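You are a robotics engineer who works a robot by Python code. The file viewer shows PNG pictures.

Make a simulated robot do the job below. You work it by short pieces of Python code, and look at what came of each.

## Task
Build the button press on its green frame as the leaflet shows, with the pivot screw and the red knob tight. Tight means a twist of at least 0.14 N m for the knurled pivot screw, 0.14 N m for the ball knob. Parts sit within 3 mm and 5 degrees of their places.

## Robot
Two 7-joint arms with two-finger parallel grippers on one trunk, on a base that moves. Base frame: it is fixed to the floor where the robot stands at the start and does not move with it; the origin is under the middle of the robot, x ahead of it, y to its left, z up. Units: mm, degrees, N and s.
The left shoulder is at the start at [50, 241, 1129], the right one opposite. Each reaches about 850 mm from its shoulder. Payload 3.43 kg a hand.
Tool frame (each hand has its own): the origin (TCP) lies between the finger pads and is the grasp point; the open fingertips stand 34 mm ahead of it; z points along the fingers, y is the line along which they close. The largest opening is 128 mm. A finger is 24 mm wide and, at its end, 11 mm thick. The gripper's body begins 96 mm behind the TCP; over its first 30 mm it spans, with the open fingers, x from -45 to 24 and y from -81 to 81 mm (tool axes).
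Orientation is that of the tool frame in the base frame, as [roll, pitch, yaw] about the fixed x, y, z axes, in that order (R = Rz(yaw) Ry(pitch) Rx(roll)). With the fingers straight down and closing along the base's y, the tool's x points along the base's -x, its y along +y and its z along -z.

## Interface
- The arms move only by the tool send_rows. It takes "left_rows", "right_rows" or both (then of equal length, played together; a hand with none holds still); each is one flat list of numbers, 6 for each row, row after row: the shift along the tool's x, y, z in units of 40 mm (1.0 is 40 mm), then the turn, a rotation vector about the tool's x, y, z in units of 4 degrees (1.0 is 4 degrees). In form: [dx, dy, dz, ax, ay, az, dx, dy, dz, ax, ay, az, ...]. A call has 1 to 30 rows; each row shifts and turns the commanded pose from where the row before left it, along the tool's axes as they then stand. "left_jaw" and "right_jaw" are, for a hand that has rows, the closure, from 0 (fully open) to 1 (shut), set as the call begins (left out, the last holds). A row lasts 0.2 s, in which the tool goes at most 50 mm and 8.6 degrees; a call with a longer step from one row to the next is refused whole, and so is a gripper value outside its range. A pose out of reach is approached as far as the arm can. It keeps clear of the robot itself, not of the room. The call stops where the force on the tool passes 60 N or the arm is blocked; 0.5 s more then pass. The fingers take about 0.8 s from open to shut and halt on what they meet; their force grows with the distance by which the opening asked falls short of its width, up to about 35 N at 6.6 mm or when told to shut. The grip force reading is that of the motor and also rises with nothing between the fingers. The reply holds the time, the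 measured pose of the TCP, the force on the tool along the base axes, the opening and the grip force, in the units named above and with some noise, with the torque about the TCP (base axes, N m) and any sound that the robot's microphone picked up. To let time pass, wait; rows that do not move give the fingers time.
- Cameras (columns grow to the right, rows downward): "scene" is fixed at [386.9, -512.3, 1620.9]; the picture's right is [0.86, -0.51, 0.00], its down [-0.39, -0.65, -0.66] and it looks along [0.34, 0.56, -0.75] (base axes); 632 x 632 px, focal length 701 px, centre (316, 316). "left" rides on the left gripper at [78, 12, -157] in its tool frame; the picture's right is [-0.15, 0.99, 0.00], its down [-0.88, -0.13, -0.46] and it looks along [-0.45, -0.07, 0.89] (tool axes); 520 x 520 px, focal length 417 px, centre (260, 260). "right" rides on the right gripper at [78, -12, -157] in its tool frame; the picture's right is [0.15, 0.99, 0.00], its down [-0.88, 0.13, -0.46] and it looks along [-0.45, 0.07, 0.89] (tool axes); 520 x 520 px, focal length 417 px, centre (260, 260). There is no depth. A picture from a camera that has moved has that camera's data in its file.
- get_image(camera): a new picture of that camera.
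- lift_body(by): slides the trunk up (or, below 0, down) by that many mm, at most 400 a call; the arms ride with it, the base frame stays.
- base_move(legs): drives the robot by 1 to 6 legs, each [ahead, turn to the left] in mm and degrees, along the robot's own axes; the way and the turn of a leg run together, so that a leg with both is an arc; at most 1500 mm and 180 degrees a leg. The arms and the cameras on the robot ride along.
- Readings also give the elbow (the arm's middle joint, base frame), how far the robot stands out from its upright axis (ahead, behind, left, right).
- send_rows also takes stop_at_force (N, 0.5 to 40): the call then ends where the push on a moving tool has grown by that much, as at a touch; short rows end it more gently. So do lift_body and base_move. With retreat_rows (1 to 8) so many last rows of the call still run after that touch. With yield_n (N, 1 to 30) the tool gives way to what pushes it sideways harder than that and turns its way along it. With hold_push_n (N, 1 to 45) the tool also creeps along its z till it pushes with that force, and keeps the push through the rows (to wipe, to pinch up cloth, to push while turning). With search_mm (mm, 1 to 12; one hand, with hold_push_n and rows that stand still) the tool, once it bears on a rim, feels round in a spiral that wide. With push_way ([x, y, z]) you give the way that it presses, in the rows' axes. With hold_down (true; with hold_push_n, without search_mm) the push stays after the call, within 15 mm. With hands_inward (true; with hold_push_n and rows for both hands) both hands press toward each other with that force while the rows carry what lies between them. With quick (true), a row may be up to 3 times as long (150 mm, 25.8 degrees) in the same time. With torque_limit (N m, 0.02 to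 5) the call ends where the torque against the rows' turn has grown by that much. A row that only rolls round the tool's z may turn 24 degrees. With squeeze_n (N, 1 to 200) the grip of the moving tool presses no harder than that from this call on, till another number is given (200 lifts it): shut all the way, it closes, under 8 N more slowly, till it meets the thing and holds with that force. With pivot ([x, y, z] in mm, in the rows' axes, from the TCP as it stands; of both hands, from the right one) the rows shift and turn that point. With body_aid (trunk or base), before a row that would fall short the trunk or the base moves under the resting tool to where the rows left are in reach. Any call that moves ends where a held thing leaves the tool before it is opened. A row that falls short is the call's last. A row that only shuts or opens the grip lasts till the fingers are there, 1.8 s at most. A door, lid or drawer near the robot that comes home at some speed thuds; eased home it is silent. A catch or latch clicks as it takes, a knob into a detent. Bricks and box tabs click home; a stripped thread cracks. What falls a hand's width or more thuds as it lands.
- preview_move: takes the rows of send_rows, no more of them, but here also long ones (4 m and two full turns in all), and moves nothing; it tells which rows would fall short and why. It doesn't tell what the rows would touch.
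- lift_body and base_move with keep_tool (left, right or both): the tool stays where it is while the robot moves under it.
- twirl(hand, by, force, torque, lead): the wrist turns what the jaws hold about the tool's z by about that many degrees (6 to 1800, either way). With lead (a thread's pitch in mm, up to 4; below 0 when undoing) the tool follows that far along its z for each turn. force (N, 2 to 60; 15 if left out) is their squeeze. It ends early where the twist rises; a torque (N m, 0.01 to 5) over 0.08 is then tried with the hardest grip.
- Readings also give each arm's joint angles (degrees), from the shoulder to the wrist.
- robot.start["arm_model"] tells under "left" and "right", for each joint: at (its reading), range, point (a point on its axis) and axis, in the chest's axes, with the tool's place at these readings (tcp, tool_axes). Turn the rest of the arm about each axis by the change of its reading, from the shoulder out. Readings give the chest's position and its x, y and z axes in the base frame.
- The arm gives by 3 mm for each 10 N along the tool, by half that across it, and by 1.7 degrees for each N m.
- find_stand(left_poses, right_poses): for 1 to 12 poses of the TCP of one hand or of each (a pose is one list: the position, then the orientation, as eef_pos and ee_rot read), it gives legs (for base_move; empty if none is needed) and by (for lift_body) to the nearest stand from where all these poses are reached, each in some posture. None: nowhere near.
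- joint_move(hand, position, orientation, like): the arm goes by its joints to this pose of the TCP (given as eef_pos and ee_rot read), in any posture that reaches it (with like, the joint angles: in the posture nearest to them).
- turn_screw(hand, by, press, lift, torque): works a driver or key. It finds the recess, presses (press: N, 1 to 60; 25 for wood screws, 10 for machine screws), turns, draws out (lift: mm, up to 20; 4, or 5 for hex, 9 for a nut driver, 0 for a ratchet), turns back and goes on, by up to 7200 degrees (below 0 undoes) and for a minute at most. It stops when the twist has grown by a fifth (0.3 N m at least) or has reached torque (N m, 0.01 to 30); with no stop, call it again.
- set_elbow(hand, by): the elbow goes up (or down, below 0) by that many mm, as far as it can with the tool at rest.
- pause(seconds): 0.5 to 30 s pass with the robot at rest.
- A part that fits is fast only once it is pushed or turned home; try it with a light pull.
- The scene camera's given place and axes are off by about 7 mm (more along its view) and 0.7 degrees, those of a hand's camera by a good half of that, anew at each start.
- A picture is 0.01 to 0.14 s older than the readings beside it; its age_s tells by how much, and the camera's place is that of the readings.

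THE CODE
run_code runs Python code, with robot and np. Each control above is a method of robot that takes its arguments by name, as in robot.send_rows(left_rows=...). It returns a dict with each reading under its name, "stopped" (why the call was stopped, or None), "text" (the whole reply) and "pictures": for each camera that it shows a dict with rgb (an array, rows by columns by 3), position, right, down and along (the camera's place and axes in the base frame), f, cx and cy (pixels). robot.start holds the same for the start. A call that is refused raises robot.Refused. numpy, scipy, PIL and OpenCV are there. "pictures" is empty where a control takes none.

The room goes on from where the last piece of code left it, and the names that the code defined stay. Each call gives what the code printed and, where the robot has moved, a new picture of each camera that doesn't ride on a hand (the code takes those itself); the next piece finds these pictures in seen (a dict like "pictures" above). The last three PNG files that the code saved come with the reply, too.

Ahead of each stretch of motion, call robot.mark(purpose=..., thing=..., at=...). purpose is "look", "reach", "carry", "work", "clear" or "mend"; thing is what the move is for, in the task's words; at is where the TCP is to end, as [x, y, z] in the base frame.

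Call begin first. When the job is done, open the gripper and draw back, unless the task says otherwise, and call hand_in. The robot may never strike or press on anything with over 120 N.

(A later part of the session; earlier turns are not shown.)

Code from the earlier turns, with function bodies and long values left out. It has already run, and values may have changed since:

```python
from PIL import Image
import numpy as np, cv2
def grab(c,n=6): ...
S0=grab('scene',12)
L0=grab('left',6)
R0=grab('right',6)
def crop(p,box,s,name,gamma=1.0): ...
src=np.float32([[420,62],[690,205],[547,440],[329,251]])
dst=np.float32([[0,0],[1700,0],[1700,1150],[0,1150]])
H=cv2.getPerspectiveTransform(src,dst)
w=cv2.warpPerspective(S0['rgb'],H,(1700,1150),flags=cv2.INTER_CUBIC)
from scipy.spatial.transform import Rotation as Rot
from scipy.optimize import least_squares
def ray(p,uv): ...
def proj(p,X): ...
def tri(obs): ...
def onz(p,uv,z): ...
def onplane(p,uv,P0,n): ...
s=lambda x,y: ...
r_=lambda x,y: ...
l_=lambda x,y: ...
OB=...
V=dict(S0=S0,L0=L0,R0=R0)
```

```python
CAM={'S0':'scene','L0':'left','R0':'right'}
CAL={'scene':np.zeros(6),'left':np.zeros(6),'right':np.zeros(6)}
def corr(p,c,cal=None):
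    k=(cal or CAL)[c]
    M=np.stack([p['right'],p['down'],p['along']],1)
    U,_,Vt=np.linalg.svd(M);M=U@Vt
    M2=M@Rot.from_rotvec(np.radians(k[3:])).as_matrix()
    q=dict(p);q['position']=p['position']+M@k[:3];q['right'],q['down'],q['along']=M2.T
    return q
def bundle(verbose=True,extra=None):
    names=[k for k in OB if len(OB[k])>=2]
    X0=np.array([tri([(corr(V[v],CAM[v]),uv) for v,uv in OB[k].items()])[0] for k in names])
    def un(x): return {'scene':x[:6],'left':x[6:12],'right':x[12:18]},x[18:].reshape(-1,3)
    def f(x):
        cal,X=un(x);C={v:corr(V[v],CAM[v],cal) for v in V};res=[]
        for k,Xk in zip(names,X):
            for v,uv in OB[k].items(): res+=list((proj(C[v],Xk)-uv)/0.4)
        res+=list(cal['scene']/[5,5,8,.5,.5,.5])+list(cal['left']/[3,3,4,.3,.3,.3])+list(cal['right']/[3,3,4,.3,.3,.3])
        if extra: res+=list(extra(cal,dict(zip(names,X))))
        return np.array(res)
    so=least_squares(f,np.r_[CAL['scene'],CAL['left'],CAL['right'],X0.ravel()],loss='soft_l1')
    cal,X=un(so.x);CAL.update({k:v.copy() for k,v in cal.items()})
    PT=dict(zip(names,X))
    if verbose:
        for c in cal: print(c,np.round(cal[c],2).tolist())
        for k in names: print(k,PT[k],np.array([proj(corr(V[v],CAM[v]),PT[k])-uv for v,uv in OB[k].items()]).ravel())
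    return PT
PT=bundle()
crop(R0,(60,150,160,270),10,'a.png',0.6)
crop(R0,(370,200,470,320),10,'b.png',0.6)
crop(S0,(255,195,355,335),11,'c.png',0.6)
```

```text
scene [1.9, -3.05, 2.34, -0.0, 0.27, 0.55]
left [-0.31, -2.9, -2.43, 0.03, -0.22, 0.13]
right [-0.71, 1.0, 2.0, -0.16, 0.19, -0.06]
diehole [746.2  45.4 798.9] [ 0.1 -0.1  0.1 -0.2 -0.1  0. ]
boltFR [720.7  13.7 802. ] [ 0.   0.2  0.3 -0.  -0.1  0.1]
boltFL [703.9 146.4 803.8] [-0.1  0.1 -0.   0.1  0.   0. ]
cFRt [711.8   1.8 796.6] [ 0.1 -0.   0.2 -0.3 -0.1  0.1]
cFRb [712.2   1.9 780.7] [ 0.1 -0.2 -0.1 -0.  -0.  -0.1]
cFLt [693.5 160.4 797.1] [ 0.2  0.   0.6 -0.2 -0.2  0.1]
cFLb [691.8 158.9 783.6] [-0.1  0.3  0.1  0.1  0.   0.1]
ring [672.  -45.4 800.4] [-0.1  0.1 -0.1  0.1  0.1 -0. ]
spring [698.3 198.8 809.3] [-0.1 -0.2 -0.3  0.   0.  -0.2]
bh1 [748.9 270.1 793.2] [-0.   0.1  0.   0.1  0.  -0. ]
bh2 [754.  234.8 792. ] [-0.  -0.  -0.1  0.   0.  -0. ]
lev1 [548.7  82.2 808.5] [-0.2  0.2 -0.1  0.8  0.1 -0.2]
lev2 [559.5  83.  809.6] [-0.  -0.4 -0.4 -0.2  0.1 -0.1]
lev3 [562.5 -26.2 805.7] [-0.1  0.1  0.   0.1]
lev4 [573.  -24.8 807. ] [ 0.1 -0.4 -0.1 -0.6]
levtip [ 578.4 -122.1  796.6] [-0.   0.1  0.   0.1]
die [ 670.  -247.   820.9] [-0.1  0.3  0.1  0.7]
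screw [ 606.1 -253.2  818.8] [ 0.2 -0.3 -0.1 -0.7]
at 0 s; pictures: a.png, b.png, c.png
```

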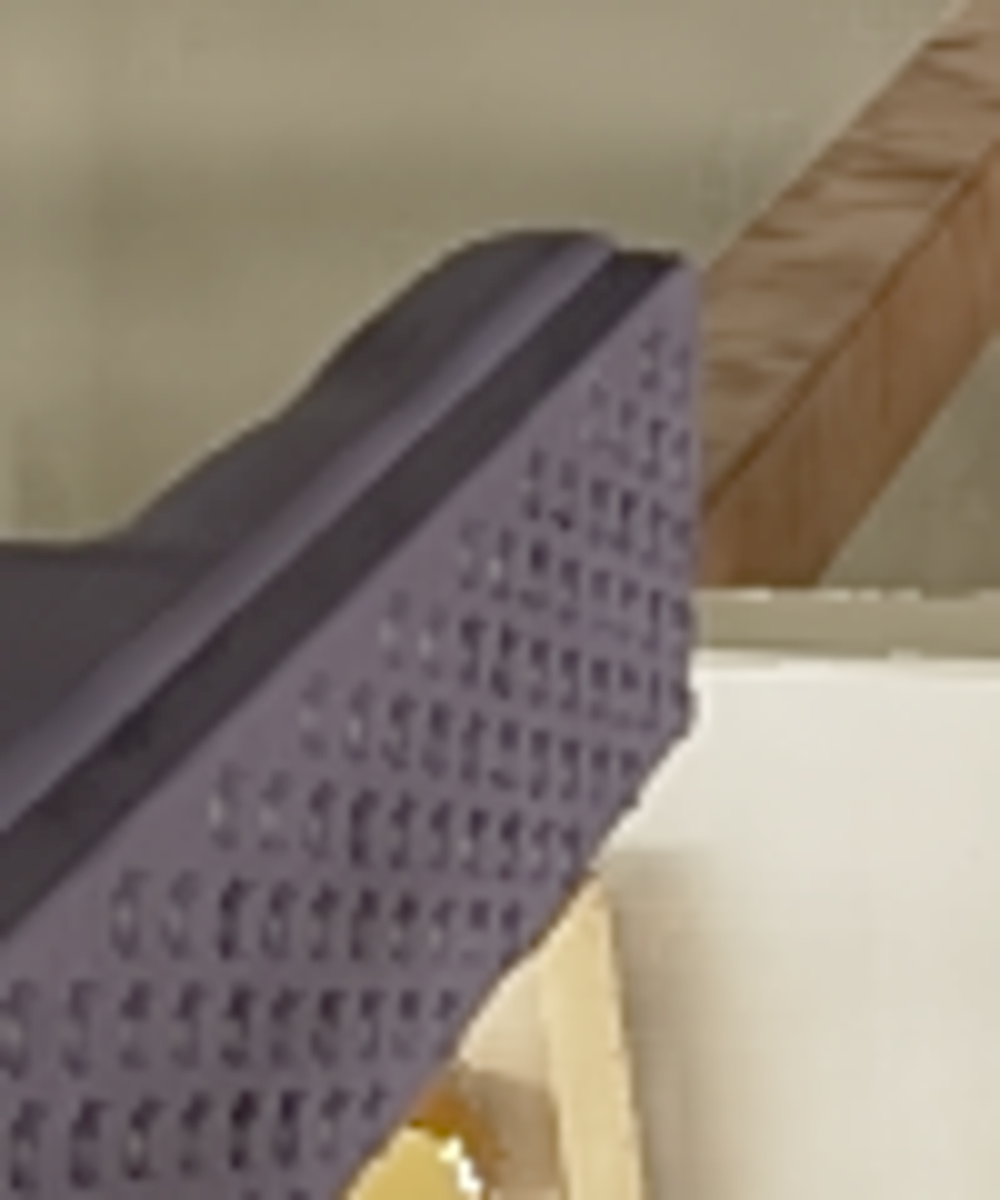

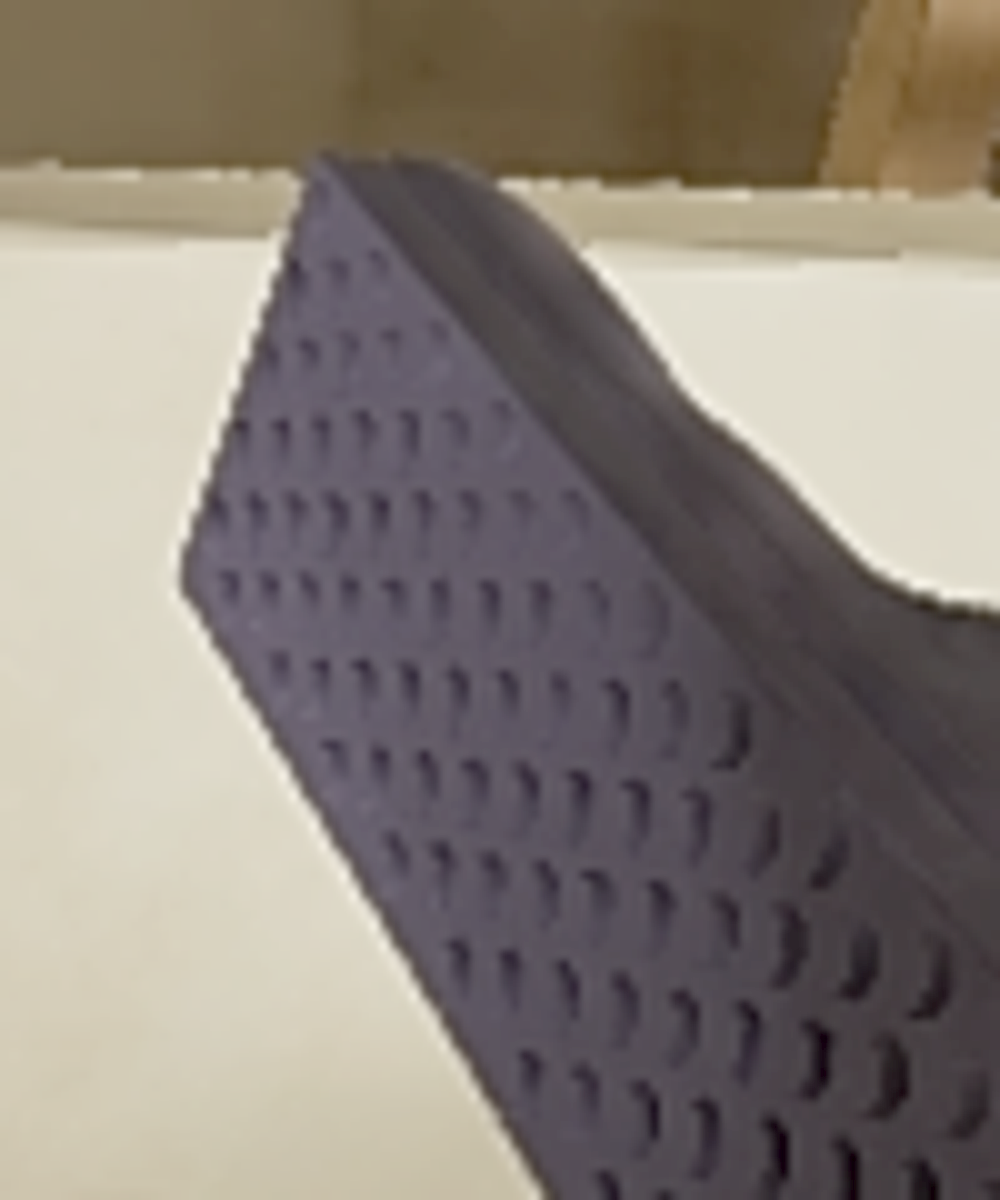

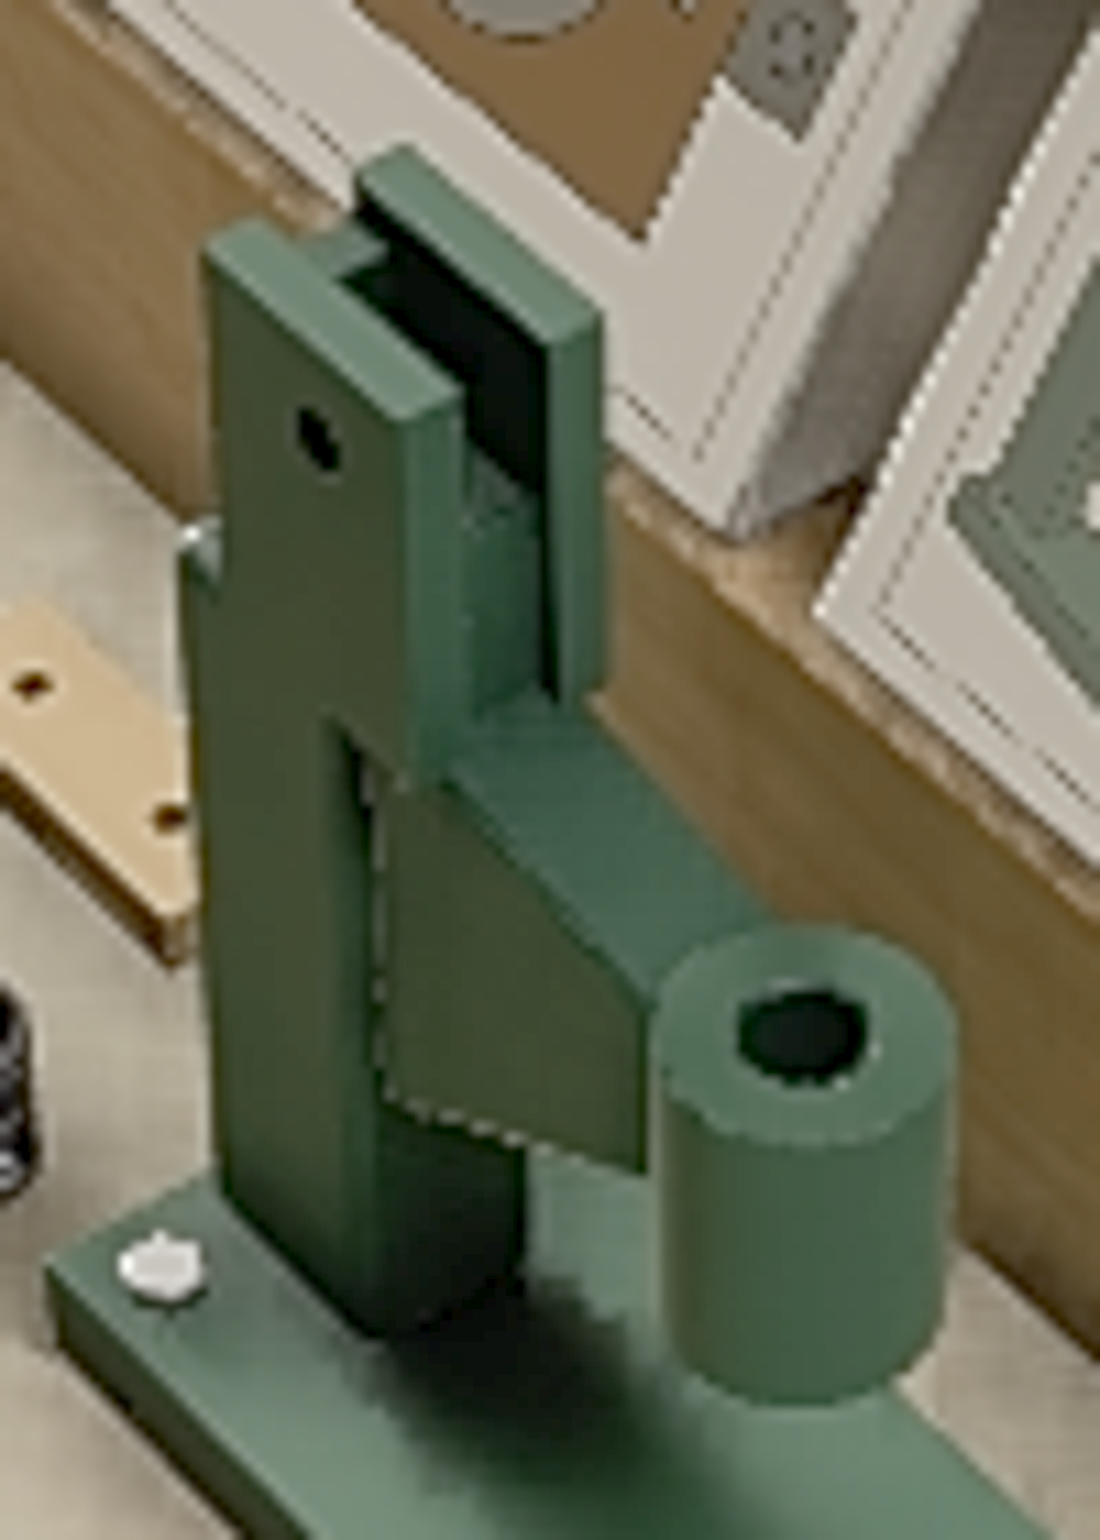

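```python
def Rm(rpy): return Rot.from_euler('xyz',rpy,degrees=True).as_matrix()
st=robot.start
def toolcam(p,pos,rpy):
    R=Rm(rpy);q=dict(p);q['position']=R.T@(p['position']-np.array(pos))
    for k in['right','down','along']: q[k]=R.T@p[k]
    return q
rr=robot.get_image(camera='right'); print(rr.keys()); print(rr['text'])
TR=toolcam(R0,st['right_eef_pos'],st['right_ee_rot']);TL=toolcam(L0,st['left_eef_pos'],st['left_ee_rot'])
for T in (TR,TL): print(T['position'],np.round(T['right'],4).tolist(),np.round(T['down'],4).tolist(),np.round(T['along'],4).tolist())
tips=np.array([[12,-64,34],[-12,-64,34],[12,64,34],[-12,64,34]])
print(proj(TR,tips),proj(corr(TR,'right'),tips))
print(proj(TL,tips),proj(corr(TL,'left'),tips))
crop(L0,(80,200,180,320),10,'a.png',0.6)
crop(L0,(370,160,470,280),10,'b.png',0.6)
Sc=corr(S0,'scene')
c_=lambda x,y:np.array([255+x/11,195+y/11])
u=PT['cFRt']-PT['cFLt'];u[2]=0;u/=np.linalg.norm(u);w=np.array([-u[1],u[0],0]);print(np.round(u,3).tolist(),np.round(w,3).tolist())
D=PT['diehole']
def fr(X): return np.array([(X-D)@u,(X-D)@w,X[2]])
for k in PT: print(k,fr(PT[k]))
print('headtop',fr(onplane(Sc,c_(803,1033),D,w)),fr(onplane(Sc,c_(803,1033),D,u)))
print('headbot',fr(onplane(Sc,c_(800,1302),D,w)))
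for n,uv in dict(colb1=(215,1195),colb2=(375,1345),colb3=(527,1275)).items(): print(n,fr(onz(Sc,c_(*uv),798)))
```

```text
dict_keys(['stopped', 'text', 'taken', 'pictures'])
taken
[  77.9  -11.5 -157.6] [0.1471, 0.9891, -0.0006] [-0.8801, 0.1307, -0.4564] [-0.4514, 0.0677, 0.8898]
[  78.7   10.  -156.1] [-0.1464, 0.9892, -0.0007] [-0.8799, -0.1305, -0.457] [-0.4522, -0.0663, 0.8895]
[[129.2 183.1]
 [128.9 229.5]
 [391.7 220.3]
 [378.3 263. ]] [[127.8 178.7]
 [127.5 225.8]
 [393.  216.8]
 [379.2 260. ]]
[[130.1 222.2]
 [143.5 265. ]
 [394.2 184.9]
 [394.3 231.5]] [[134.  229. ]
 [147.2 270.9]
 [394.9 191.8]
 [395.1 237.5]]
[0.115, -0.993, 0.0] [0.993, 0.115, 0.0]
diehole [  0.    0.  798.9]
boltFR [ 28.6 -29.  802. ]
boltFL [-105.2  -30.4  803.8]
cFRt [ 39.4 -39.2 796.6]
cFRb [ 39.3 -38.8 780.7]
cFLt [-120.3  -39.2  797.1]
cFLb [-119.   -41.   783.6]
ring [ 81.7 -84.2 800.4]
spring [-157.9  -30.   809.3]
bh1 [-222.9   28.5  793.2]
bh2 [-187.3   29.5  792. ]
lev1 [ -59.2 -192.   808.5]
lev2 [ -58.8 -181.1  809.6]
lev3 [  50.  -190.8  805.7]
lev4 [  49.9 -180.1  807. ]
levtip [ 147.2 -186.   796.6]
die [ 281.8 -109.4  820.9]
screw [ 280.5 -173.5  818.8]
headtop [  0.6  -0.  920.8] [ -0.    0.5 920. ]
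headbot [  0.8  -0.  870.2]
colb1 [-116.1  -13.3  798. ]
colb2 [-79.  -12.2 798. ]
colb3 [-76.2  12.7 798. ]
at 0 s; pictures: a.png, b.png
```

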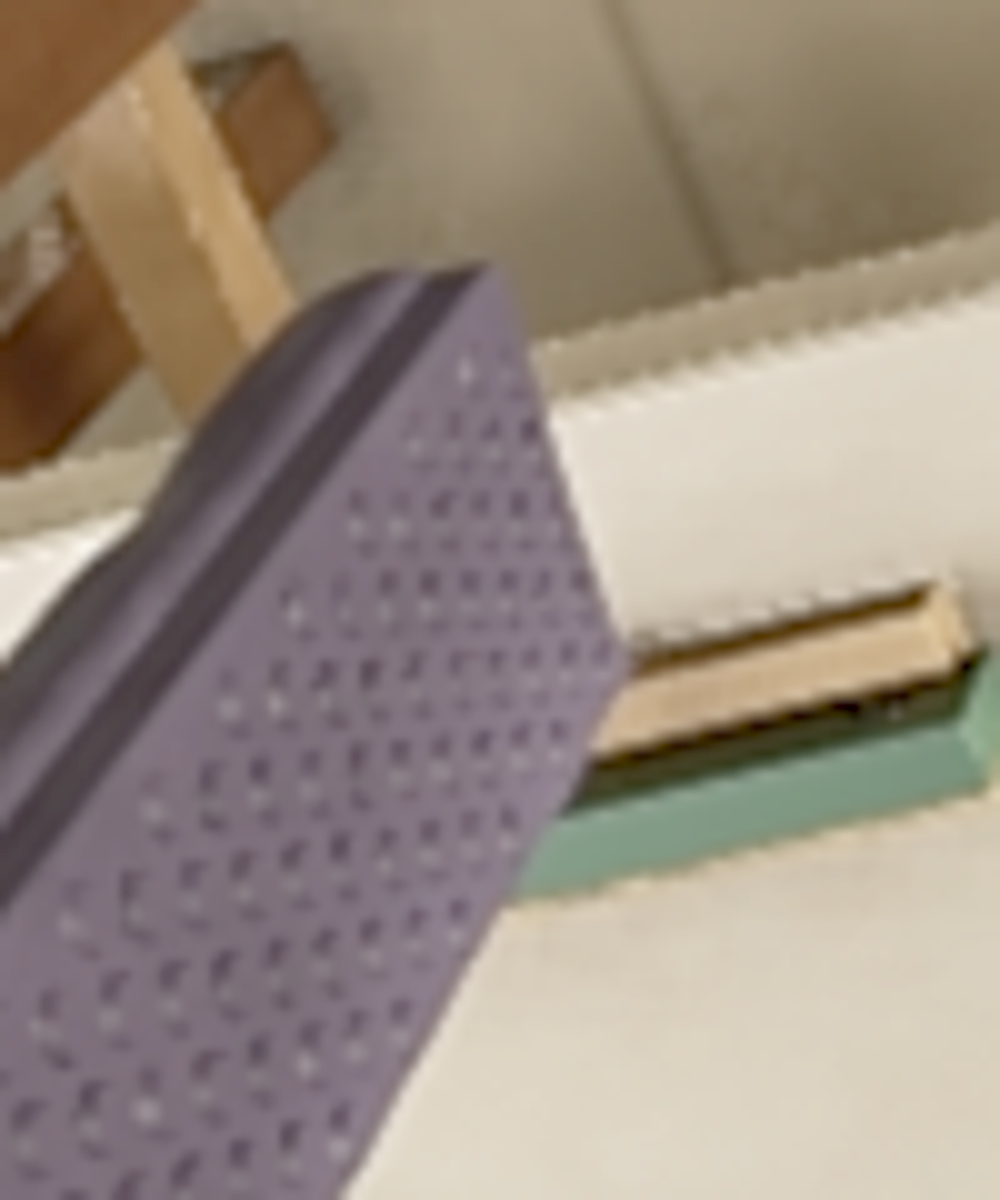

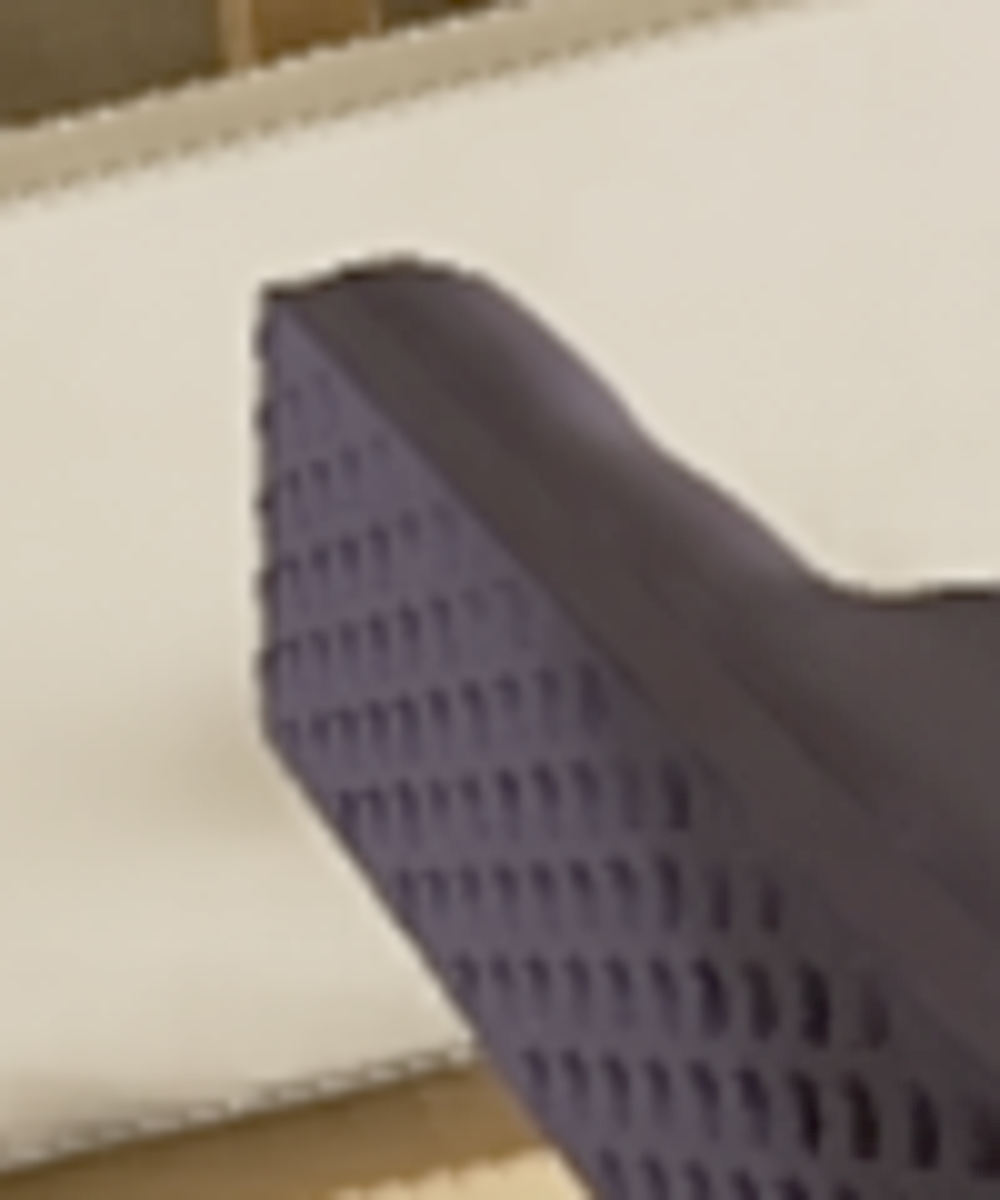

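```python
for c in ['right','left']:
    for i in range(5):
        p=robot.get_image(camera=c)['pictures'][c];print(c,p['position'].tolist(),p['along'].tolist(),p['right'].tolist(),p['age_s'])
print(st['pictures'].keys())
for n,uv in dict(ch1=(205,250),ch2=(403,422),ch3=(462,392),hole=(320,440),chb=(408,790),colt=(180,548)).items(): print(n,fr(onplane(Sc,c_(*uv),D-13*w,w)))
for n,uv in dict(ch4=(400,143),ch5=(603,313)).items(): print(n,fr(onplane(Sc,c_(*uv),D+13*w,w)))
ZT=782
for n,uv in dict(tabFL=(33,230),tabFR=(330,628),standL=(183,160),standR=(533,481),tabR1=(360,622),tabR2=(520,492)).items(): print(n,onz(Sc,uv,ZT),fr(onz(Sc,uv,ZT)))
print('knob',onz(Sc,(80+191/7,150+621/7),ZT+14))
print('ram hole',onz(Sc,(300+836/6,420+447/6),806))
for n,uv in dict(a=(176,842),b=(306,995),c=(1004,432)).items(): print(n,onz(Sc,(300+uv[0]/6,420+uv[1]/6),806))
print('blk b', onz(Sc,(300+305/6,420+1053/6),ZT))
```

```text
right [290.2, -71.6, 1343.8] [0.4514, 0.0677, -0.8898] [-0.1471, 0.9891, 0.0006] 0.039
right [290.2, -71.6, 1343.8] [0.4514, 0.0677, -0.8898] [-0.1471, 0.9891, 0.0006] 0.039
right [290.2, -71.6, 1343.8] [0.4514, 0.0677, -0.8898] [-0.1471, 0.9891, 0.0006] 0.039
right [290.2, -71.6, 1343.8] [0.4514, 0.0677, -0.8898] [-0.1471, 0.9891, 0.0006] 0.039
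right [290.2, -71.6, 1343.8] [0.4514, 0.0677, -0.8898] [-0.1471, 0.9891, 0.0006] 0.039
left [301.0, 235.7, 1301.2] [0.4523, -0.0655, -0.8895] [0.1447, 0.9895, 0.0007] 0.042
left [301.0, 235.7, 1301.2] [0.4523, -0.0655, -0.8895] [0.1447, 0.9895, 0.0007] 0.042
left [301.0, 235.7, 1301.2] [0.4523, -0.0655, -0.8895] [0.1447, 0.9895, 0.0007] 0.042
left [301.0, 235.7, 1301.2] [0.4523, -0.0655, -0.8895] [0.1447, 0.9895, 0.0007] 0.042
left [301.0, 235.7, 1301.2] [0.4523, -0.0655, -0.8895] [0.1447, 0.9895, 0.0007] 0.042
dict_keys(['scene', 'right', 'left'])
ch1 [-103.5  -13.   984.7]
ch2 [-62.2 -13.  985.5]
ch3 [-49.7 -13.  999.2]
hole [-80.3 -13.  969.6]
chb [-64.2 -13.  920.6]
colt [-114.   -13.   926.4]
ch4 [-97.3  13.  992.5]
ch5 [-55.8  13.  993.2]
tabFL [445.7 551.7 782. ] [-537.4 -240.3  782. ]
tabFR [ 536.3 -297.6  782. ] [ 316.6 -248.   782. ]
standL [758.4 599.8 782. ] [-549.3   75.8  782. ]
standR [ 862.6 -280.5  782. ] [337.1  78.1 782. ]
tabR1 [ 569.2 -310.   782. ] [ 332.7 -216.7  782. ]
tabR2 [ 837.3 -283.4  782. ] [337.2  52.6 782. ]
knob [547.8 444.4 796. ]
ram hole [ 735.4 -239.4  806. ]
a [ 572.1 -238.5  806. ]
b [ 577.6 -276.9  806. ]
c [ 767.7 -255.1  806. ]
blk b [ 576.7 -279.4  782. ]
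at 0 s; pictures: none, as the robot has not moved
```

```python
Rc=corr(R0,'right');Lc=corr(L0,'left')
print('legR',onz(Rc,(365/2,262/2),0),onz(Lc,(232/2,335/2),0))
print('legL',onz(Rc,(872/2,282/2),0),onz(Lc,(737/2,192/2),0),onz(Sc,(143,460),0))
print('base?',onz(Lc,(110/2,15/2),100),onz(Rc,(793/2,1),100),[onz(Sc,uv,250) for uv in [(0,515),(20,555),(28,600),(26,630)]])
print('stand top',fr(onplane(Sc,(548,441),D+77*w,w)),fr(onplane(Sc,(178,125),D+77*w,w)))
b0=onz(Sc,(329,251),862);print('leaf bl',fr(b0),'br',fr(onz(Sc,(547,440),862)),'tl',fr(onplane(Sc,(420,62),b0,u)))
print('ramtop',onplane(Sc,(300+889/6,420+256/6),np.array([735.4,-239.4,0]),w))
AM=st['arm_model']
def fk(h,q,allp=False):
    m=AM[h];R=np.eye(3);t=np.zeros(3);pts=[]
    for a,p,q0,qi in zip(m['axis'],m['point'],m['at'],q):
        a=np.array(a);a=a/np.linalg.norm(a);p=np.array(p)
        pts.append(R@p+t)
        Ri=Rot.from_rotvec(a*np.radians(qi-q0)).as_matrix();ti=p-Ri@p
        t=R@ti+t;R=R@Ri
    A=np.array(m['tool_axes']).T
    if allp: return R@np.array(m['tcp'])+t,R@A,np.array(pts)
    return R@np.array(m['tcp'])+t,R@A
for h in ['left','right']:
    for q in ([0,0,0,2,0,0,0],[0,0,0,90,0,0,0]):
        p,R=fk(h,q);print(h,q,p,'x',R[:,0],'z',R[:,2])
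def TR_(zdir,xhint):
    z=np.array(zdir,float);z/=np.linalg.norm(z);x=np.array(xhint,float);x=x-z*(x@z);x/=np.linalg.norm(x)
    return np.stack([x,np.cross(z,x),z],1)
def eul(R): return Rot.from_matrix(R).as_euler('xyz',degrees=True)
Z=np.array([0,0,1.])
def pose(p,R): return [float(v) for v in np.r_[p,eul(R)]]
th=np.radians(45);zt=w*np.cos(th)-Z*np.sin(th)
Rdn=TR_(-Z,-w)
for nm,xh in (('camdown',-Z),('camup',Z)):
    Rt=TR_(zt,xh)
    ps=[pose(np.array([670,-247,820])-25*zt,Rt),pose(D+Z*20-25*zt,Rt),pose([735,-239,895],Rdn),pose(D+Z*270,Rdn),pose([560,10,830],Rdn),pose([606,-253,842],Rdn),
        pose(D-80*u-50*w+Z*172,TR_(w,xh)),pose(D+140*u+Z*172,TR_(-u,-w))]
    print(nm,robot.find_stand(right_poses=ps))
    print(nm,robot.find_stand(right_poses=ps+[pose([548,444,822],Rdn)]))
```

```text
legR [ 564.4 -271.5    0. ] [ 566.5 -266.1    0. ]
legL [475.7 523.1   0. ] [472.2 527.7   0. ] [479.3 508.4   0. ]
base? [ 137.7 -255.2  100. ] [141.9 260.1 100. ] [array([162.2, 386.2, 250. ]), array([173.5, 279.4, 250. ]), array([161.5, 183.2, 250. ]), array([142.4, 130.5, 250. ])]
stand top [332.9  77.  878.5] [-546.7   77.   862.9]
leaf bl [-104.7   87.1  862. ] br [327.3  88.1 862. ] tl [-104.7  242.8 1125.9]
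ramtop [ 735.4 -239.3  886.5]
left [0, 0, 0, 2, 0, 0, 0] [  68.8  241.3 -846.3] x [-1.  0. -0.] z [ 0. -0. -1.]
left [0, 0, 0, 90, 0, 0, 0] [ 606.   241.2 -329.9] x [-0.  0. -1.] z [ 1. -0. -0.]
right [0, 0, 0, 2, 0, 0, 0] [  68.8 -241.1 -846.4] x [-1. -0. -0.] z [ 0. -0. -1.]
right [0, 0, 0, 90, 0, 0, 0] [ 606.  -241.  -329.9] x [-0.  0. -1.] z [ 1.  0. -0.]
code8:34: UserWarning: Gimbal lock detected. Setting third angle to zero since it is not possible to uniquely determine all angles.
  pose(D-80*u-50*w+Z*172,TR_(w,xh)),pose(D+140*u+Z*172,TR_(-u,-w))]
camdown {'stopped': None, 'text': 'legs: [[0.0, 18.4], [237.2, 0.0], [0.0, -3.4]]\nby: 0.0', 'legs': [[0.0, 18.4], [237.2, 0.0], [0.0, -3.4]], 'by': 0.0, 'pictures': {}}
camdown {'stopped': None, 'text': 'legs: [[0.0, 33.7], [270.4, 0.0], [0.0, -3.7]]\nby: 100.0', 'legs': [[0.0, 33.7], [270.4, 0.0], [0.0, -3.7]], 'by': 100.0, 'pictures': {}}
camup {'stopped': None, 'text': 'legs: [[0.0, 18.4], [237.2, 0.0], [0.0, -3.4]]\nby: 0.0', 'legs': [[0.0, 18.4], [237.2, 0.0], [0.0, -3.4]], 'by': 0.0, 'pictures': {}}
camup {'stopped': None, 'text': 'legs: [[0.0, 33.7], [270.4, 0.0], [0.0, -3.7]]\nby: 100.0', 'legs': [[0.0, 33.7], [270.4, 0.0], [0.0, -3.7]], 'by': 100.0, 'pictures': {}}
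at 0 s; pictures: scene
```

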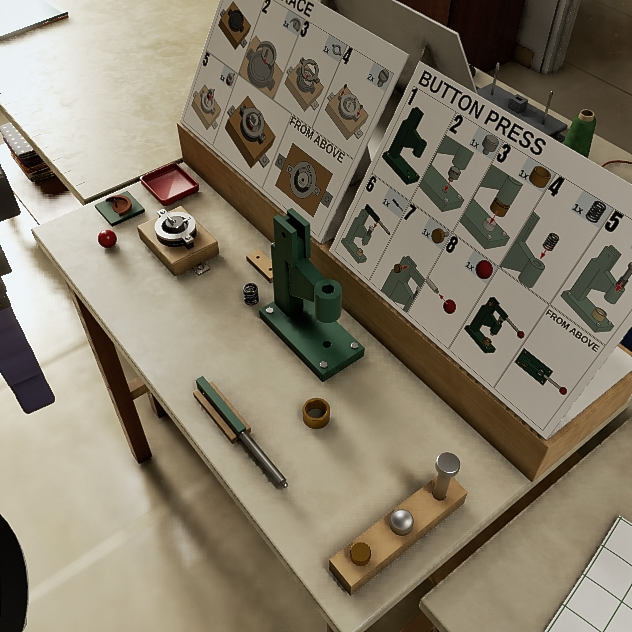

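```python
import warnings;warnings.filterwarnings('ignore')
# pad outline in the tool frame
for uv in [(129.3,175.8),(129.5,222.8),(60,243),(94,270),(42,340),(0,302)]:
    print(onplane(corr(TR,'right'),uv,[0,-64,0],np.array([0,1.,0])))
AX={h:np.array(AM[h]['axis'])/np.linalg.norm(AM[h]['axis'],axis=1)[:,None] for h in AM}
def rv(a,t):
    K=np.array([[0,-a[2],a[1]],[a[2],0,-a[0]],[-a[1],a[0],0]]);return np.eye(3)+np.sin(t)*K+(1-np.cos(t))*K@K
def fkj(h,q):
    m=AM[h];R=np.eye(3);t=np.zeros(3);pts=[];axs=[]
    for a,p,q0,qi in zip(AX[h],np.array(m['point']),m['at'],q):
        pts.append(R@p+t);axs.append(R@a)
        Ri=rv(a,np.radians(qi-q0));t=R@(p-Ri@p)+t;R=R@Ri
    P_=R@np.array(m['tcp'])+t;pts=np.array(pts);axs=np.array(axs)
    J=np.r_[np.cross(axs,P_-pts).T,axs.T*300]
    return P_,R@np.array(m['tool_axes']).T,pts,J
def ik(h,p,R,q,it=60,center=0.0):
    rg=np.array(AM[h]['range']);q=np.array(q,float)
    for i in range(it):
        P_,R_,pts,J=fkj(h,q);e=np.r_[p-P_,300*Rot.from_matrix(R@R_.T).as_rotvec()]
        Jp=J.T@np.linalg.inv(J@J.T+100*np.eye(6));dq=np.degrees(Jp@e)
        if center and i<it-8:
            mg=np.minimum(q-rg[:,0],rg[:,1]-q);g=np.sign(rg.mean(1)-q)*np.exp(-mg/15)*center
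            dq+=(np.eye(7)-Jp@J)@g
        dq*=min(1,20/np.abs(dq).max());q=np.clip(q+dq,rg[:,0],rg[:,1])
        if not center and np.linalg.norm(e)<0.2:break
    return q,np.linalg.norm(e),np.minimum(q-rg[:,0],rg[:,1]-q).min(),pts
def tochest(stand,p,R):
    Rb=Rm([0,0,stand[2]]);return Rb.T@(np.array(p,float)-[stand[0],stand[1],stand[3]]),Rb.T@R
def tilt(yaw,th,up=False):
    d=np.array([np.cos(np.radians(yaw)),np.sin(np.radians(yaw)),0]);z=d*np.cos(np.radians(th))-Z*np.sin(np.radians(th))
    x=-d*np.sin(np.radians(th))-Z*np.cos(np.radians(th))
    return TR_(z,-x if up else x)
YW=np.degrees(np.arctan2(w[1],w[0]))
def keyposes():
    return dict(die=(np.array([655,-247,835]),tilt(YW,42)),ring=(np.array([657,-45,815]),tilt(YW,42)),hole=(D-15*w+Z*32,tilt(YW,42)),
     spring=([698,199,822],tilt(YW+20,90)),head=(D+Z*160,tilt(YW,90)),ram=([735,-239,910],tilt(YW,90)),ramup=(D+Z*290,tilt(YW,90)),
     lev=([560,10,830],tilt(YW+90,90)),fork=(D-25*u+Z*220,tilt(YW+90,90)),scr=([606,-253,842],tilt(YW,90)),piv=(D-80*u-50*w+Z*172,tilt(YW,0)),pivpre=(D-80*u-100*w+Z*172,tilt(YW,0)),
     knob=([548,444,822],tilt(70,90)),tip=(D+140*u+Z*172,TR_(-u,-w)))
seeds=[[30,20,0,80,0,0,0],[60,40,-40,80,60,-60,30],[125,19,-80,87,124,-111,77],[30,40,40,80,-60,60,0],[-20,140,-50,100,-130,-90,-45],[30,60,-60,80,60,60,0]]
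for stand in [(200,40,7,1128),(225,110,22,1128),(225,150,30,1228),(200,60,12,1228)]:
    print(stand)
    for k,(p,R) in keyposes().items():
        pc,Rc_=tochest(stand,p,R);best=max([ik('right',pc,Rc_,s_,40,15) for s_ in seeds],key=lambda r:(r[1]<2,r[2]))
        print('  ',k,best[0].round().astype(int),'err %.0f margin %.0f'%best[1:3],'elbow',best[3][3].round())
```

```text
[ 12.7 -64.   36.5]
[-11.8 -64.   37.5]
[ 13.6 -64.  -40.4]
[-11.1 -64.  -13. ]
[-10.7 -64.  -57. ]
[ 13.9 -64.  -73.7]
(200, 40, 7, 1128)
   die [  8  90 -43 138   9 -49  84] err 0 margin 6 elbow [  66. -551.  -13.]
   ring [ 30  39 -65 132  -1 -90  71] err 0 margin 12 elbow [ 184. -422. -214.]
   hole [  80   24 -106  111   25  -81  102] err 0 margin 33 elbow [ 337. -348.  -54.]
   spring [ 80 -13 -88  45  80 -87  39] err 0 margin 10 elbow [ 343. -150.  -49.]
   head [ 104   13 -101   68  106  -88   54] err 0 margin 27 elbow [ 348. -290.   72.]
   ram [ 100   57 -101   90   95  -88   33] err 0 margin 27 elbow [ 235. -489.   28.]
   ramup [ 118    7 -104   55  119  -98   46] err 0 margin 17 elbow [ 325. -261.  143.]
   lev [ 82  29 -94 117  81 -86  -1] err 0 margin 27 elbow [ 329. -372.  -38.]
   fork [ 111    7 -103   60  114  -92  -39] err 0 margin 23 elbow [ 341. -258.  109.]
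   scr [ 56  74 -61 121  80 -90  44] err 0 margin 23 elbow [ 138. -535.  -49.]
   piv [ 28   5 -69 113 -55 -82  64] err 0 margin 28 elbow [ 200. -251. -272.]
   pivpre [  15    2  -67  119  114   78 -122] err 0 margin 25 elbow [ 136. -235. -298.]
   knob [ 74 -23 -75  16  59 -90   7] err 294 margin 0 elbow [ 315. -102.  -83.]
   tip [ 45  37 -27  59 135 -90   4] err 0 margin 25 elbow [ 240. -422. -167.]
(225, 110, 22, 1128)
   die [  0 124 -79 139 129  47 -24] err 0 margin 5 elbow [  53. -510.  155.]
   ring [-35  17   0 144  -9 -71  30] err 55 margin 0 elbow [-103. -332. -255.]
   hole [ 30  53 -58 136   5 -92  81] err 0 margin 8 elbow [ 157. -479. -168.]
   spring [  89   25 -102   92   89  -78   62] err 0 margin 37 elbow [ 338. -357.   -7.]
   head [ 110   51 -104  102  102  -89   65] err 0 margin 26 elbow [ 249. -470.   66.]
   ram [  3 115 -21 106 111 -67  21] err 0 margin 32 elbow [  62. -525.  126.]
   ramup [ 129   45 -109   92  117  -99   59] err 0 margin 16 elbow [ 234. -447.  142.]
   lev [ 58  62 -73 143  72 -94   3] err 0 margin 1 elbow [ 190. -507.  -80.]
   fork [ 117   45 -104   97  109  -94  -25] err 0 margin 21 elbow [ 259. -448.  101.]
   scr [ 36 121 -66 130  94 -55  29] err 0 margin 14 elbow [ -28. -517.  120.]
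   piv [   2   21  -52  137  113   79 -121] err 0 margin 7 elbow [  75. -336. -295.]
   pivpre [  -6   18  -57  141  102   79 -123] err 0 margin 3 elbow [  30. -322. -299.]
   knob [ 76 -23 -83  48  72 -90  24] err 25 margin 0 elbow [ 319. -102.  -67.]
   tip [  6  53  15  74 139 -97   7] err 0 margin 18 elbow [  87. -491. -180.]
(225, 150, 30, 1228)
   die [-11 104 -88 119 119  63 -11] err 0 margin 25 elbow [  62. -546.   56.]
   ring [ -9  80 -65 134 149  73 -59] err 0 margin 10 elbow [  47. -543.  -72.]
   hole [  1  64 -50 129 -12 -74  96] err 0 margin 15 elbow [  64. -514. -149.]
   spring [  75   42 -101  100   74  -71   65] err 0 margin 44 elbow [ 284. -434.  -68.]
   head [ 92  73 -98 114  88 -84  64] err 0 margin 30 elbow [ 161. -531.    0.]
   ram [ 81 109 -99 103  89 -72  17] err 0 margin 38 elbow [ -34. -540.   10.]
   ramup [-24 125  24 111 119 -76  55] err 0 margin 22 elbow [ 141. -490.  162.]
   lev [ 19  79 -61 141  50 -75  -2] err 0 margin 3 elbow [  85. -542.  -71.]
   fork [ 99  69 -96 113  94 -91 -23] err 0 margin 24 elbow [ 180. -523.   19.]
   scr [ 16 119 -83 119  92 -22  25] err 0 margin 25 elbow [  15. -522.  128.]
   piv [-15  36 -46 130 102  79 -93] err 0 margin 14 elbow [  -4. -411. -255.]
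   pivpre [-22  33 -50 132  93  81 -93] err 0 margin 12 elbow [ -38. -399. -253.]
   knob [ 66  -6 -91  67  68 -82  35] err 0 margin 17 elbow [ 330. -188. -123.]
   tip [ 19  81 -66  55  13 100 137] err 0 margin 15 elbow [  80. -544.  -61.]
(200, 60, 12, 1228)
   die [ -7  86 -48 126 -19 -44 106] err 0 margin 18 elbow [  59. -549.  -37.]
   ring [ 11  44 -58 122 -15 -73  76] err 0 margin 22 elbow [ 104. -443. -230.]
   hole [ 29  28 -64 106  -7 -77  73] err 0 margin 38 elbow [ 194. -372. -242.]
   spring [ 67  -4 -84  52  67 -82  41] err 0 margin 19 elbow [ 334. -202. -119.]
   head [  93   25 -101   79   95  -81   59] err 0 margin 34 elbow [ 339. -355.   11.]
   ram [ 84  67 -97  93  87 -78  32] err 0 margin 37 elbow [ 190. -518.  -17.]
   ramup [ 110   24 -103   77  109  -89   56] err 0 margin 26 elbow [ 326. -348.   94.]
   lev [ 61  38 -90 117  61 -85  -4] err 0 margin 27 elbow [ 276. -415. -125.]
   fork [ 103   20 -106   77  105  -82  -31] err 0 margin 33 elbow [ 341. -331.   62.]
   scr [ 25  80 -50 117  70 -73  42] err 0 margin 27 elbow [  91. -544.  -56.]
   piv [ 14  13 -65 107 -68 -73  79] err 0 margin 36 elbow [ 134. -295. -294.]
   pivpre [   3   11  -63  112  103   71 -104] err 0 margin 32 elbow [  78. -285. -306.]
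   knob [ 80 -23 -60   2  50 -62 -19] err 398 margin 0 elbow [ 324. -104.  -54.]
   tip [ 63  49 -98  46   8  89 148] err 0 margin 24 elbow [ 243. -464. -100.]
at 0 s; pictures: none, as the robot has not moved
```

```python
robot.mark(purpose='reach',thing='steel die of the button press',at=[553,28,1186])
r=robot.base_move(legs=[[182,11]]);print(r['text']);LAST=r
def snap(c,name):
    p=dict(robot.get_image(camera=c)['pictures'][c])
    for k in['position','right','down','along']:p[k]=np.array(p[k],float)
    V[name]=p;CAM[name]=c;return p
R1=snap('right','R1');L1=snap('left','L1');S1=snap('scene','S1')
crop(R1,(0,0,520,400),3,'a.png',0.8);crop(L1,(0,0,520,400),3,'b.png',0.8)
```

```text
time_s: 1.8
left_eef_pos: [511.3, 309.2, 1144.4]
left_ee_rot: [180.0, 0.0, -169.0]
left_wrist_force: [-0.6, -0.5, -0.6]
left_ft_torque: [0.03, -0.01, -0.03]
left_finger_gap: 128.0
left_grip_force: 0.0
left_joint angles: [-22.7, 140.3, 49.7, 102.1, 137.4, -92.6, 45.2]
left_elbow: [254.5, 467.8, 1354.6]
right_eef_pos: [554.0, 29.1, 1187.6]
right_ee_rot: [-179.9, 0.0, -169.2]
right_wrist_force: [0.4, 0.4, -0.4]
right_ft_torque: [0.0, 0.03, 0.0]
right_finger_gap: 127.8
right_grip_force: 0.0
right_joint angles: [125.3, 19.5, -79.8, 87.3, 124.5, -111.0, 77.5]
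right_elbow: [528.7, -250.5, 1305.1]
trunk travel left (down, up): [-300.0, 101.0]
robot x, y, heading: [181.8, 15.2, 10.7]
stands out: [427.0, 280.0, 501.0, 389.0]
chest position: [179.6, 18.2, 1128.8]
chest axes: [[0.9822, 0.1879, -0.0004], [-0.1879, 0.9822, -0.0002], [0.0003, 0.0002, 1.0]]
at 2 s; pictures: scene, a.png, b.png
```

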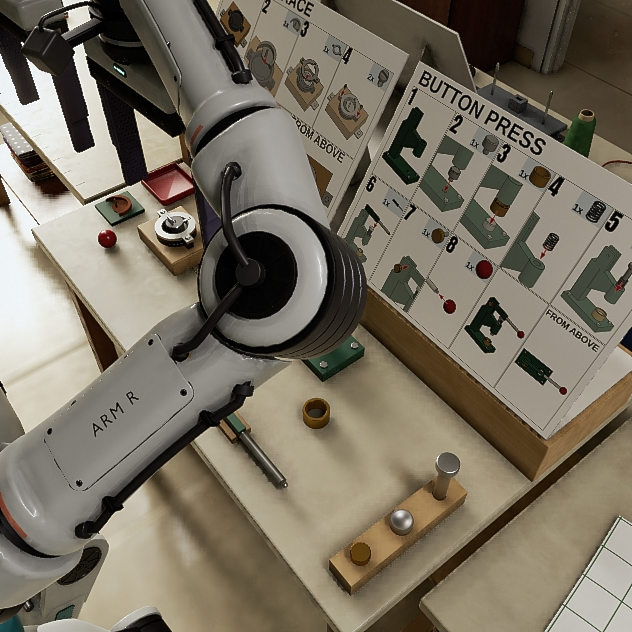

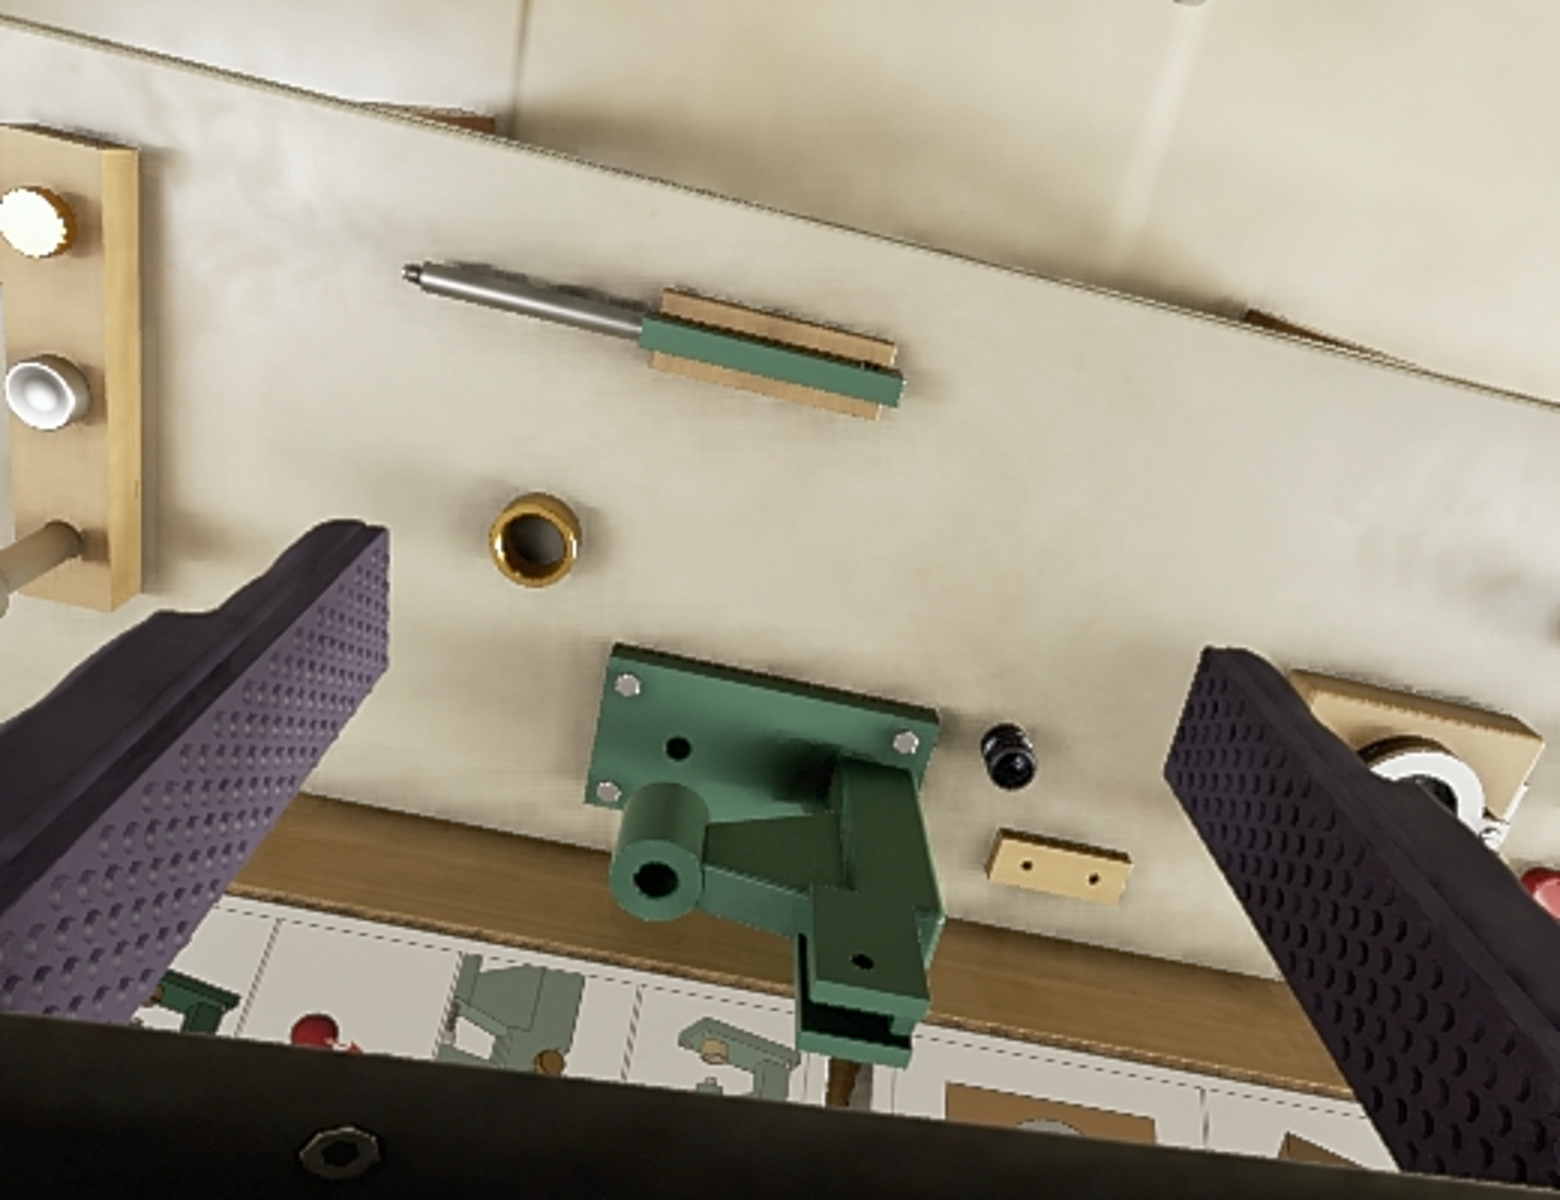

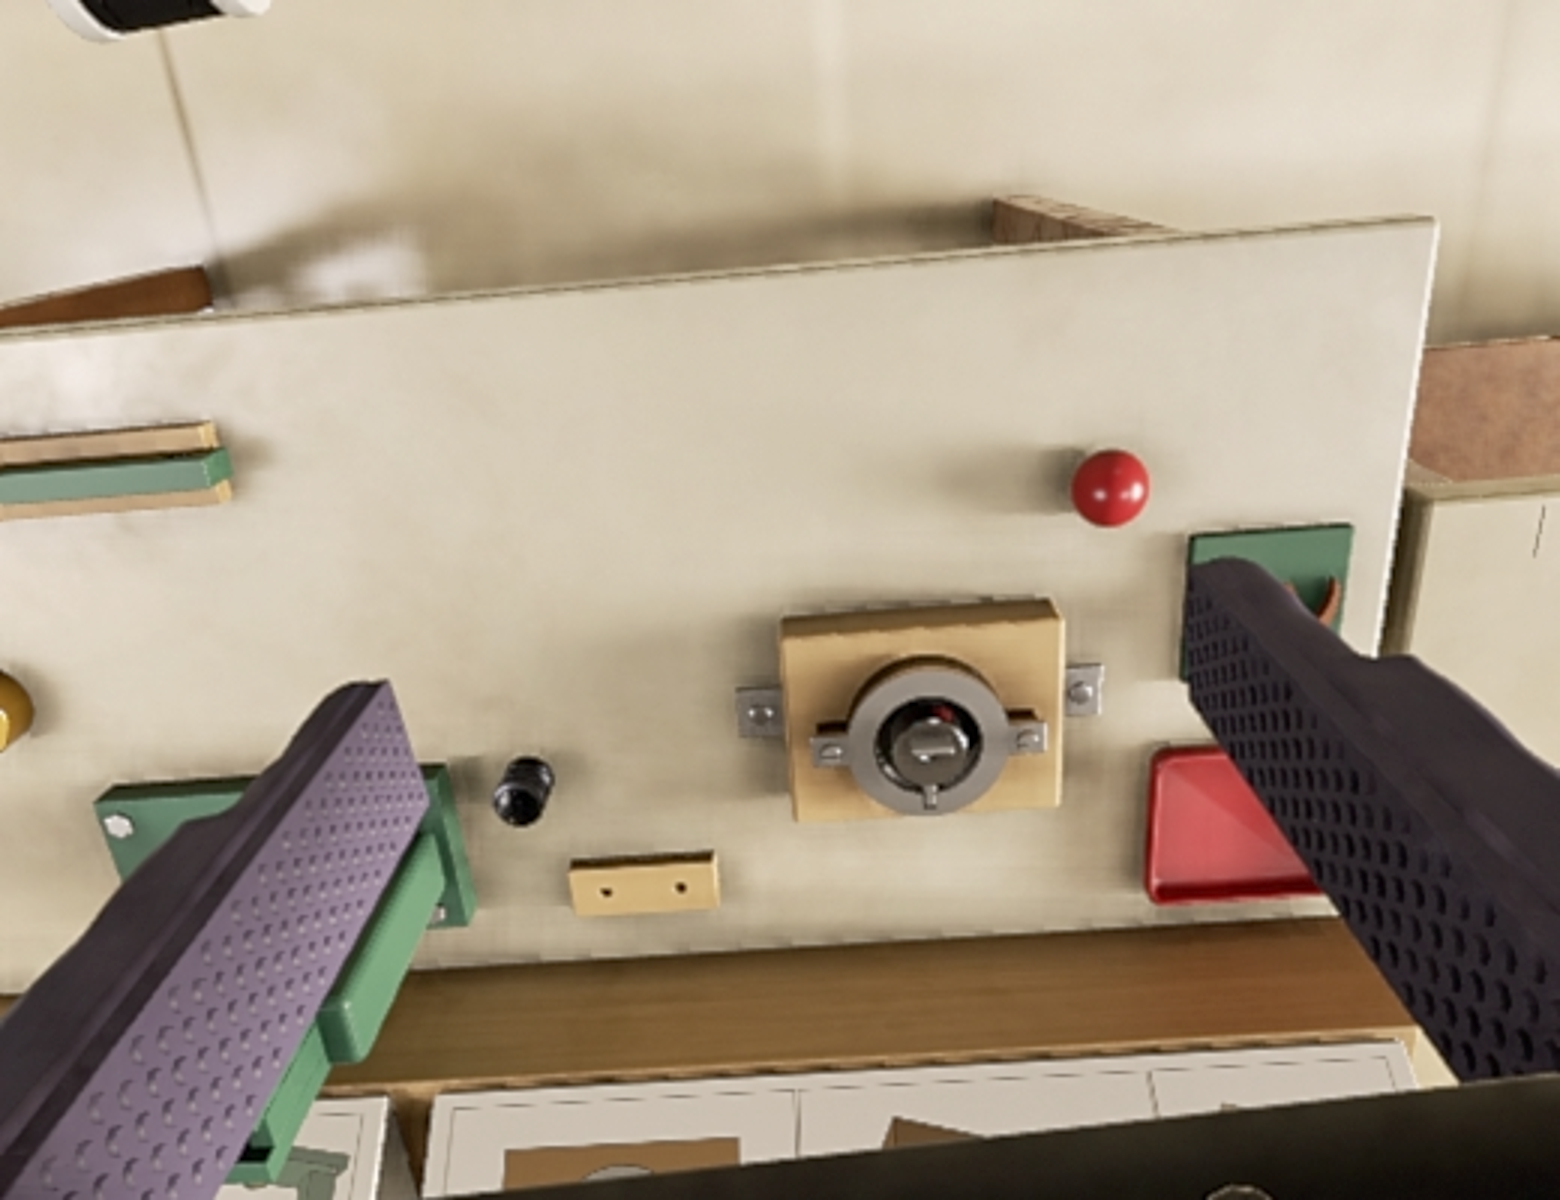

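```python
crop(R1,(185,205,385,365),8,'a.png',0.7);crop(R1,(0,30,320,210),5,'b.png',0.9);crop(L1,(0,120,400,320),4,'c.png',0.9)
```

```text
at 2 s; pictures: a.png, b.png, c.png
```

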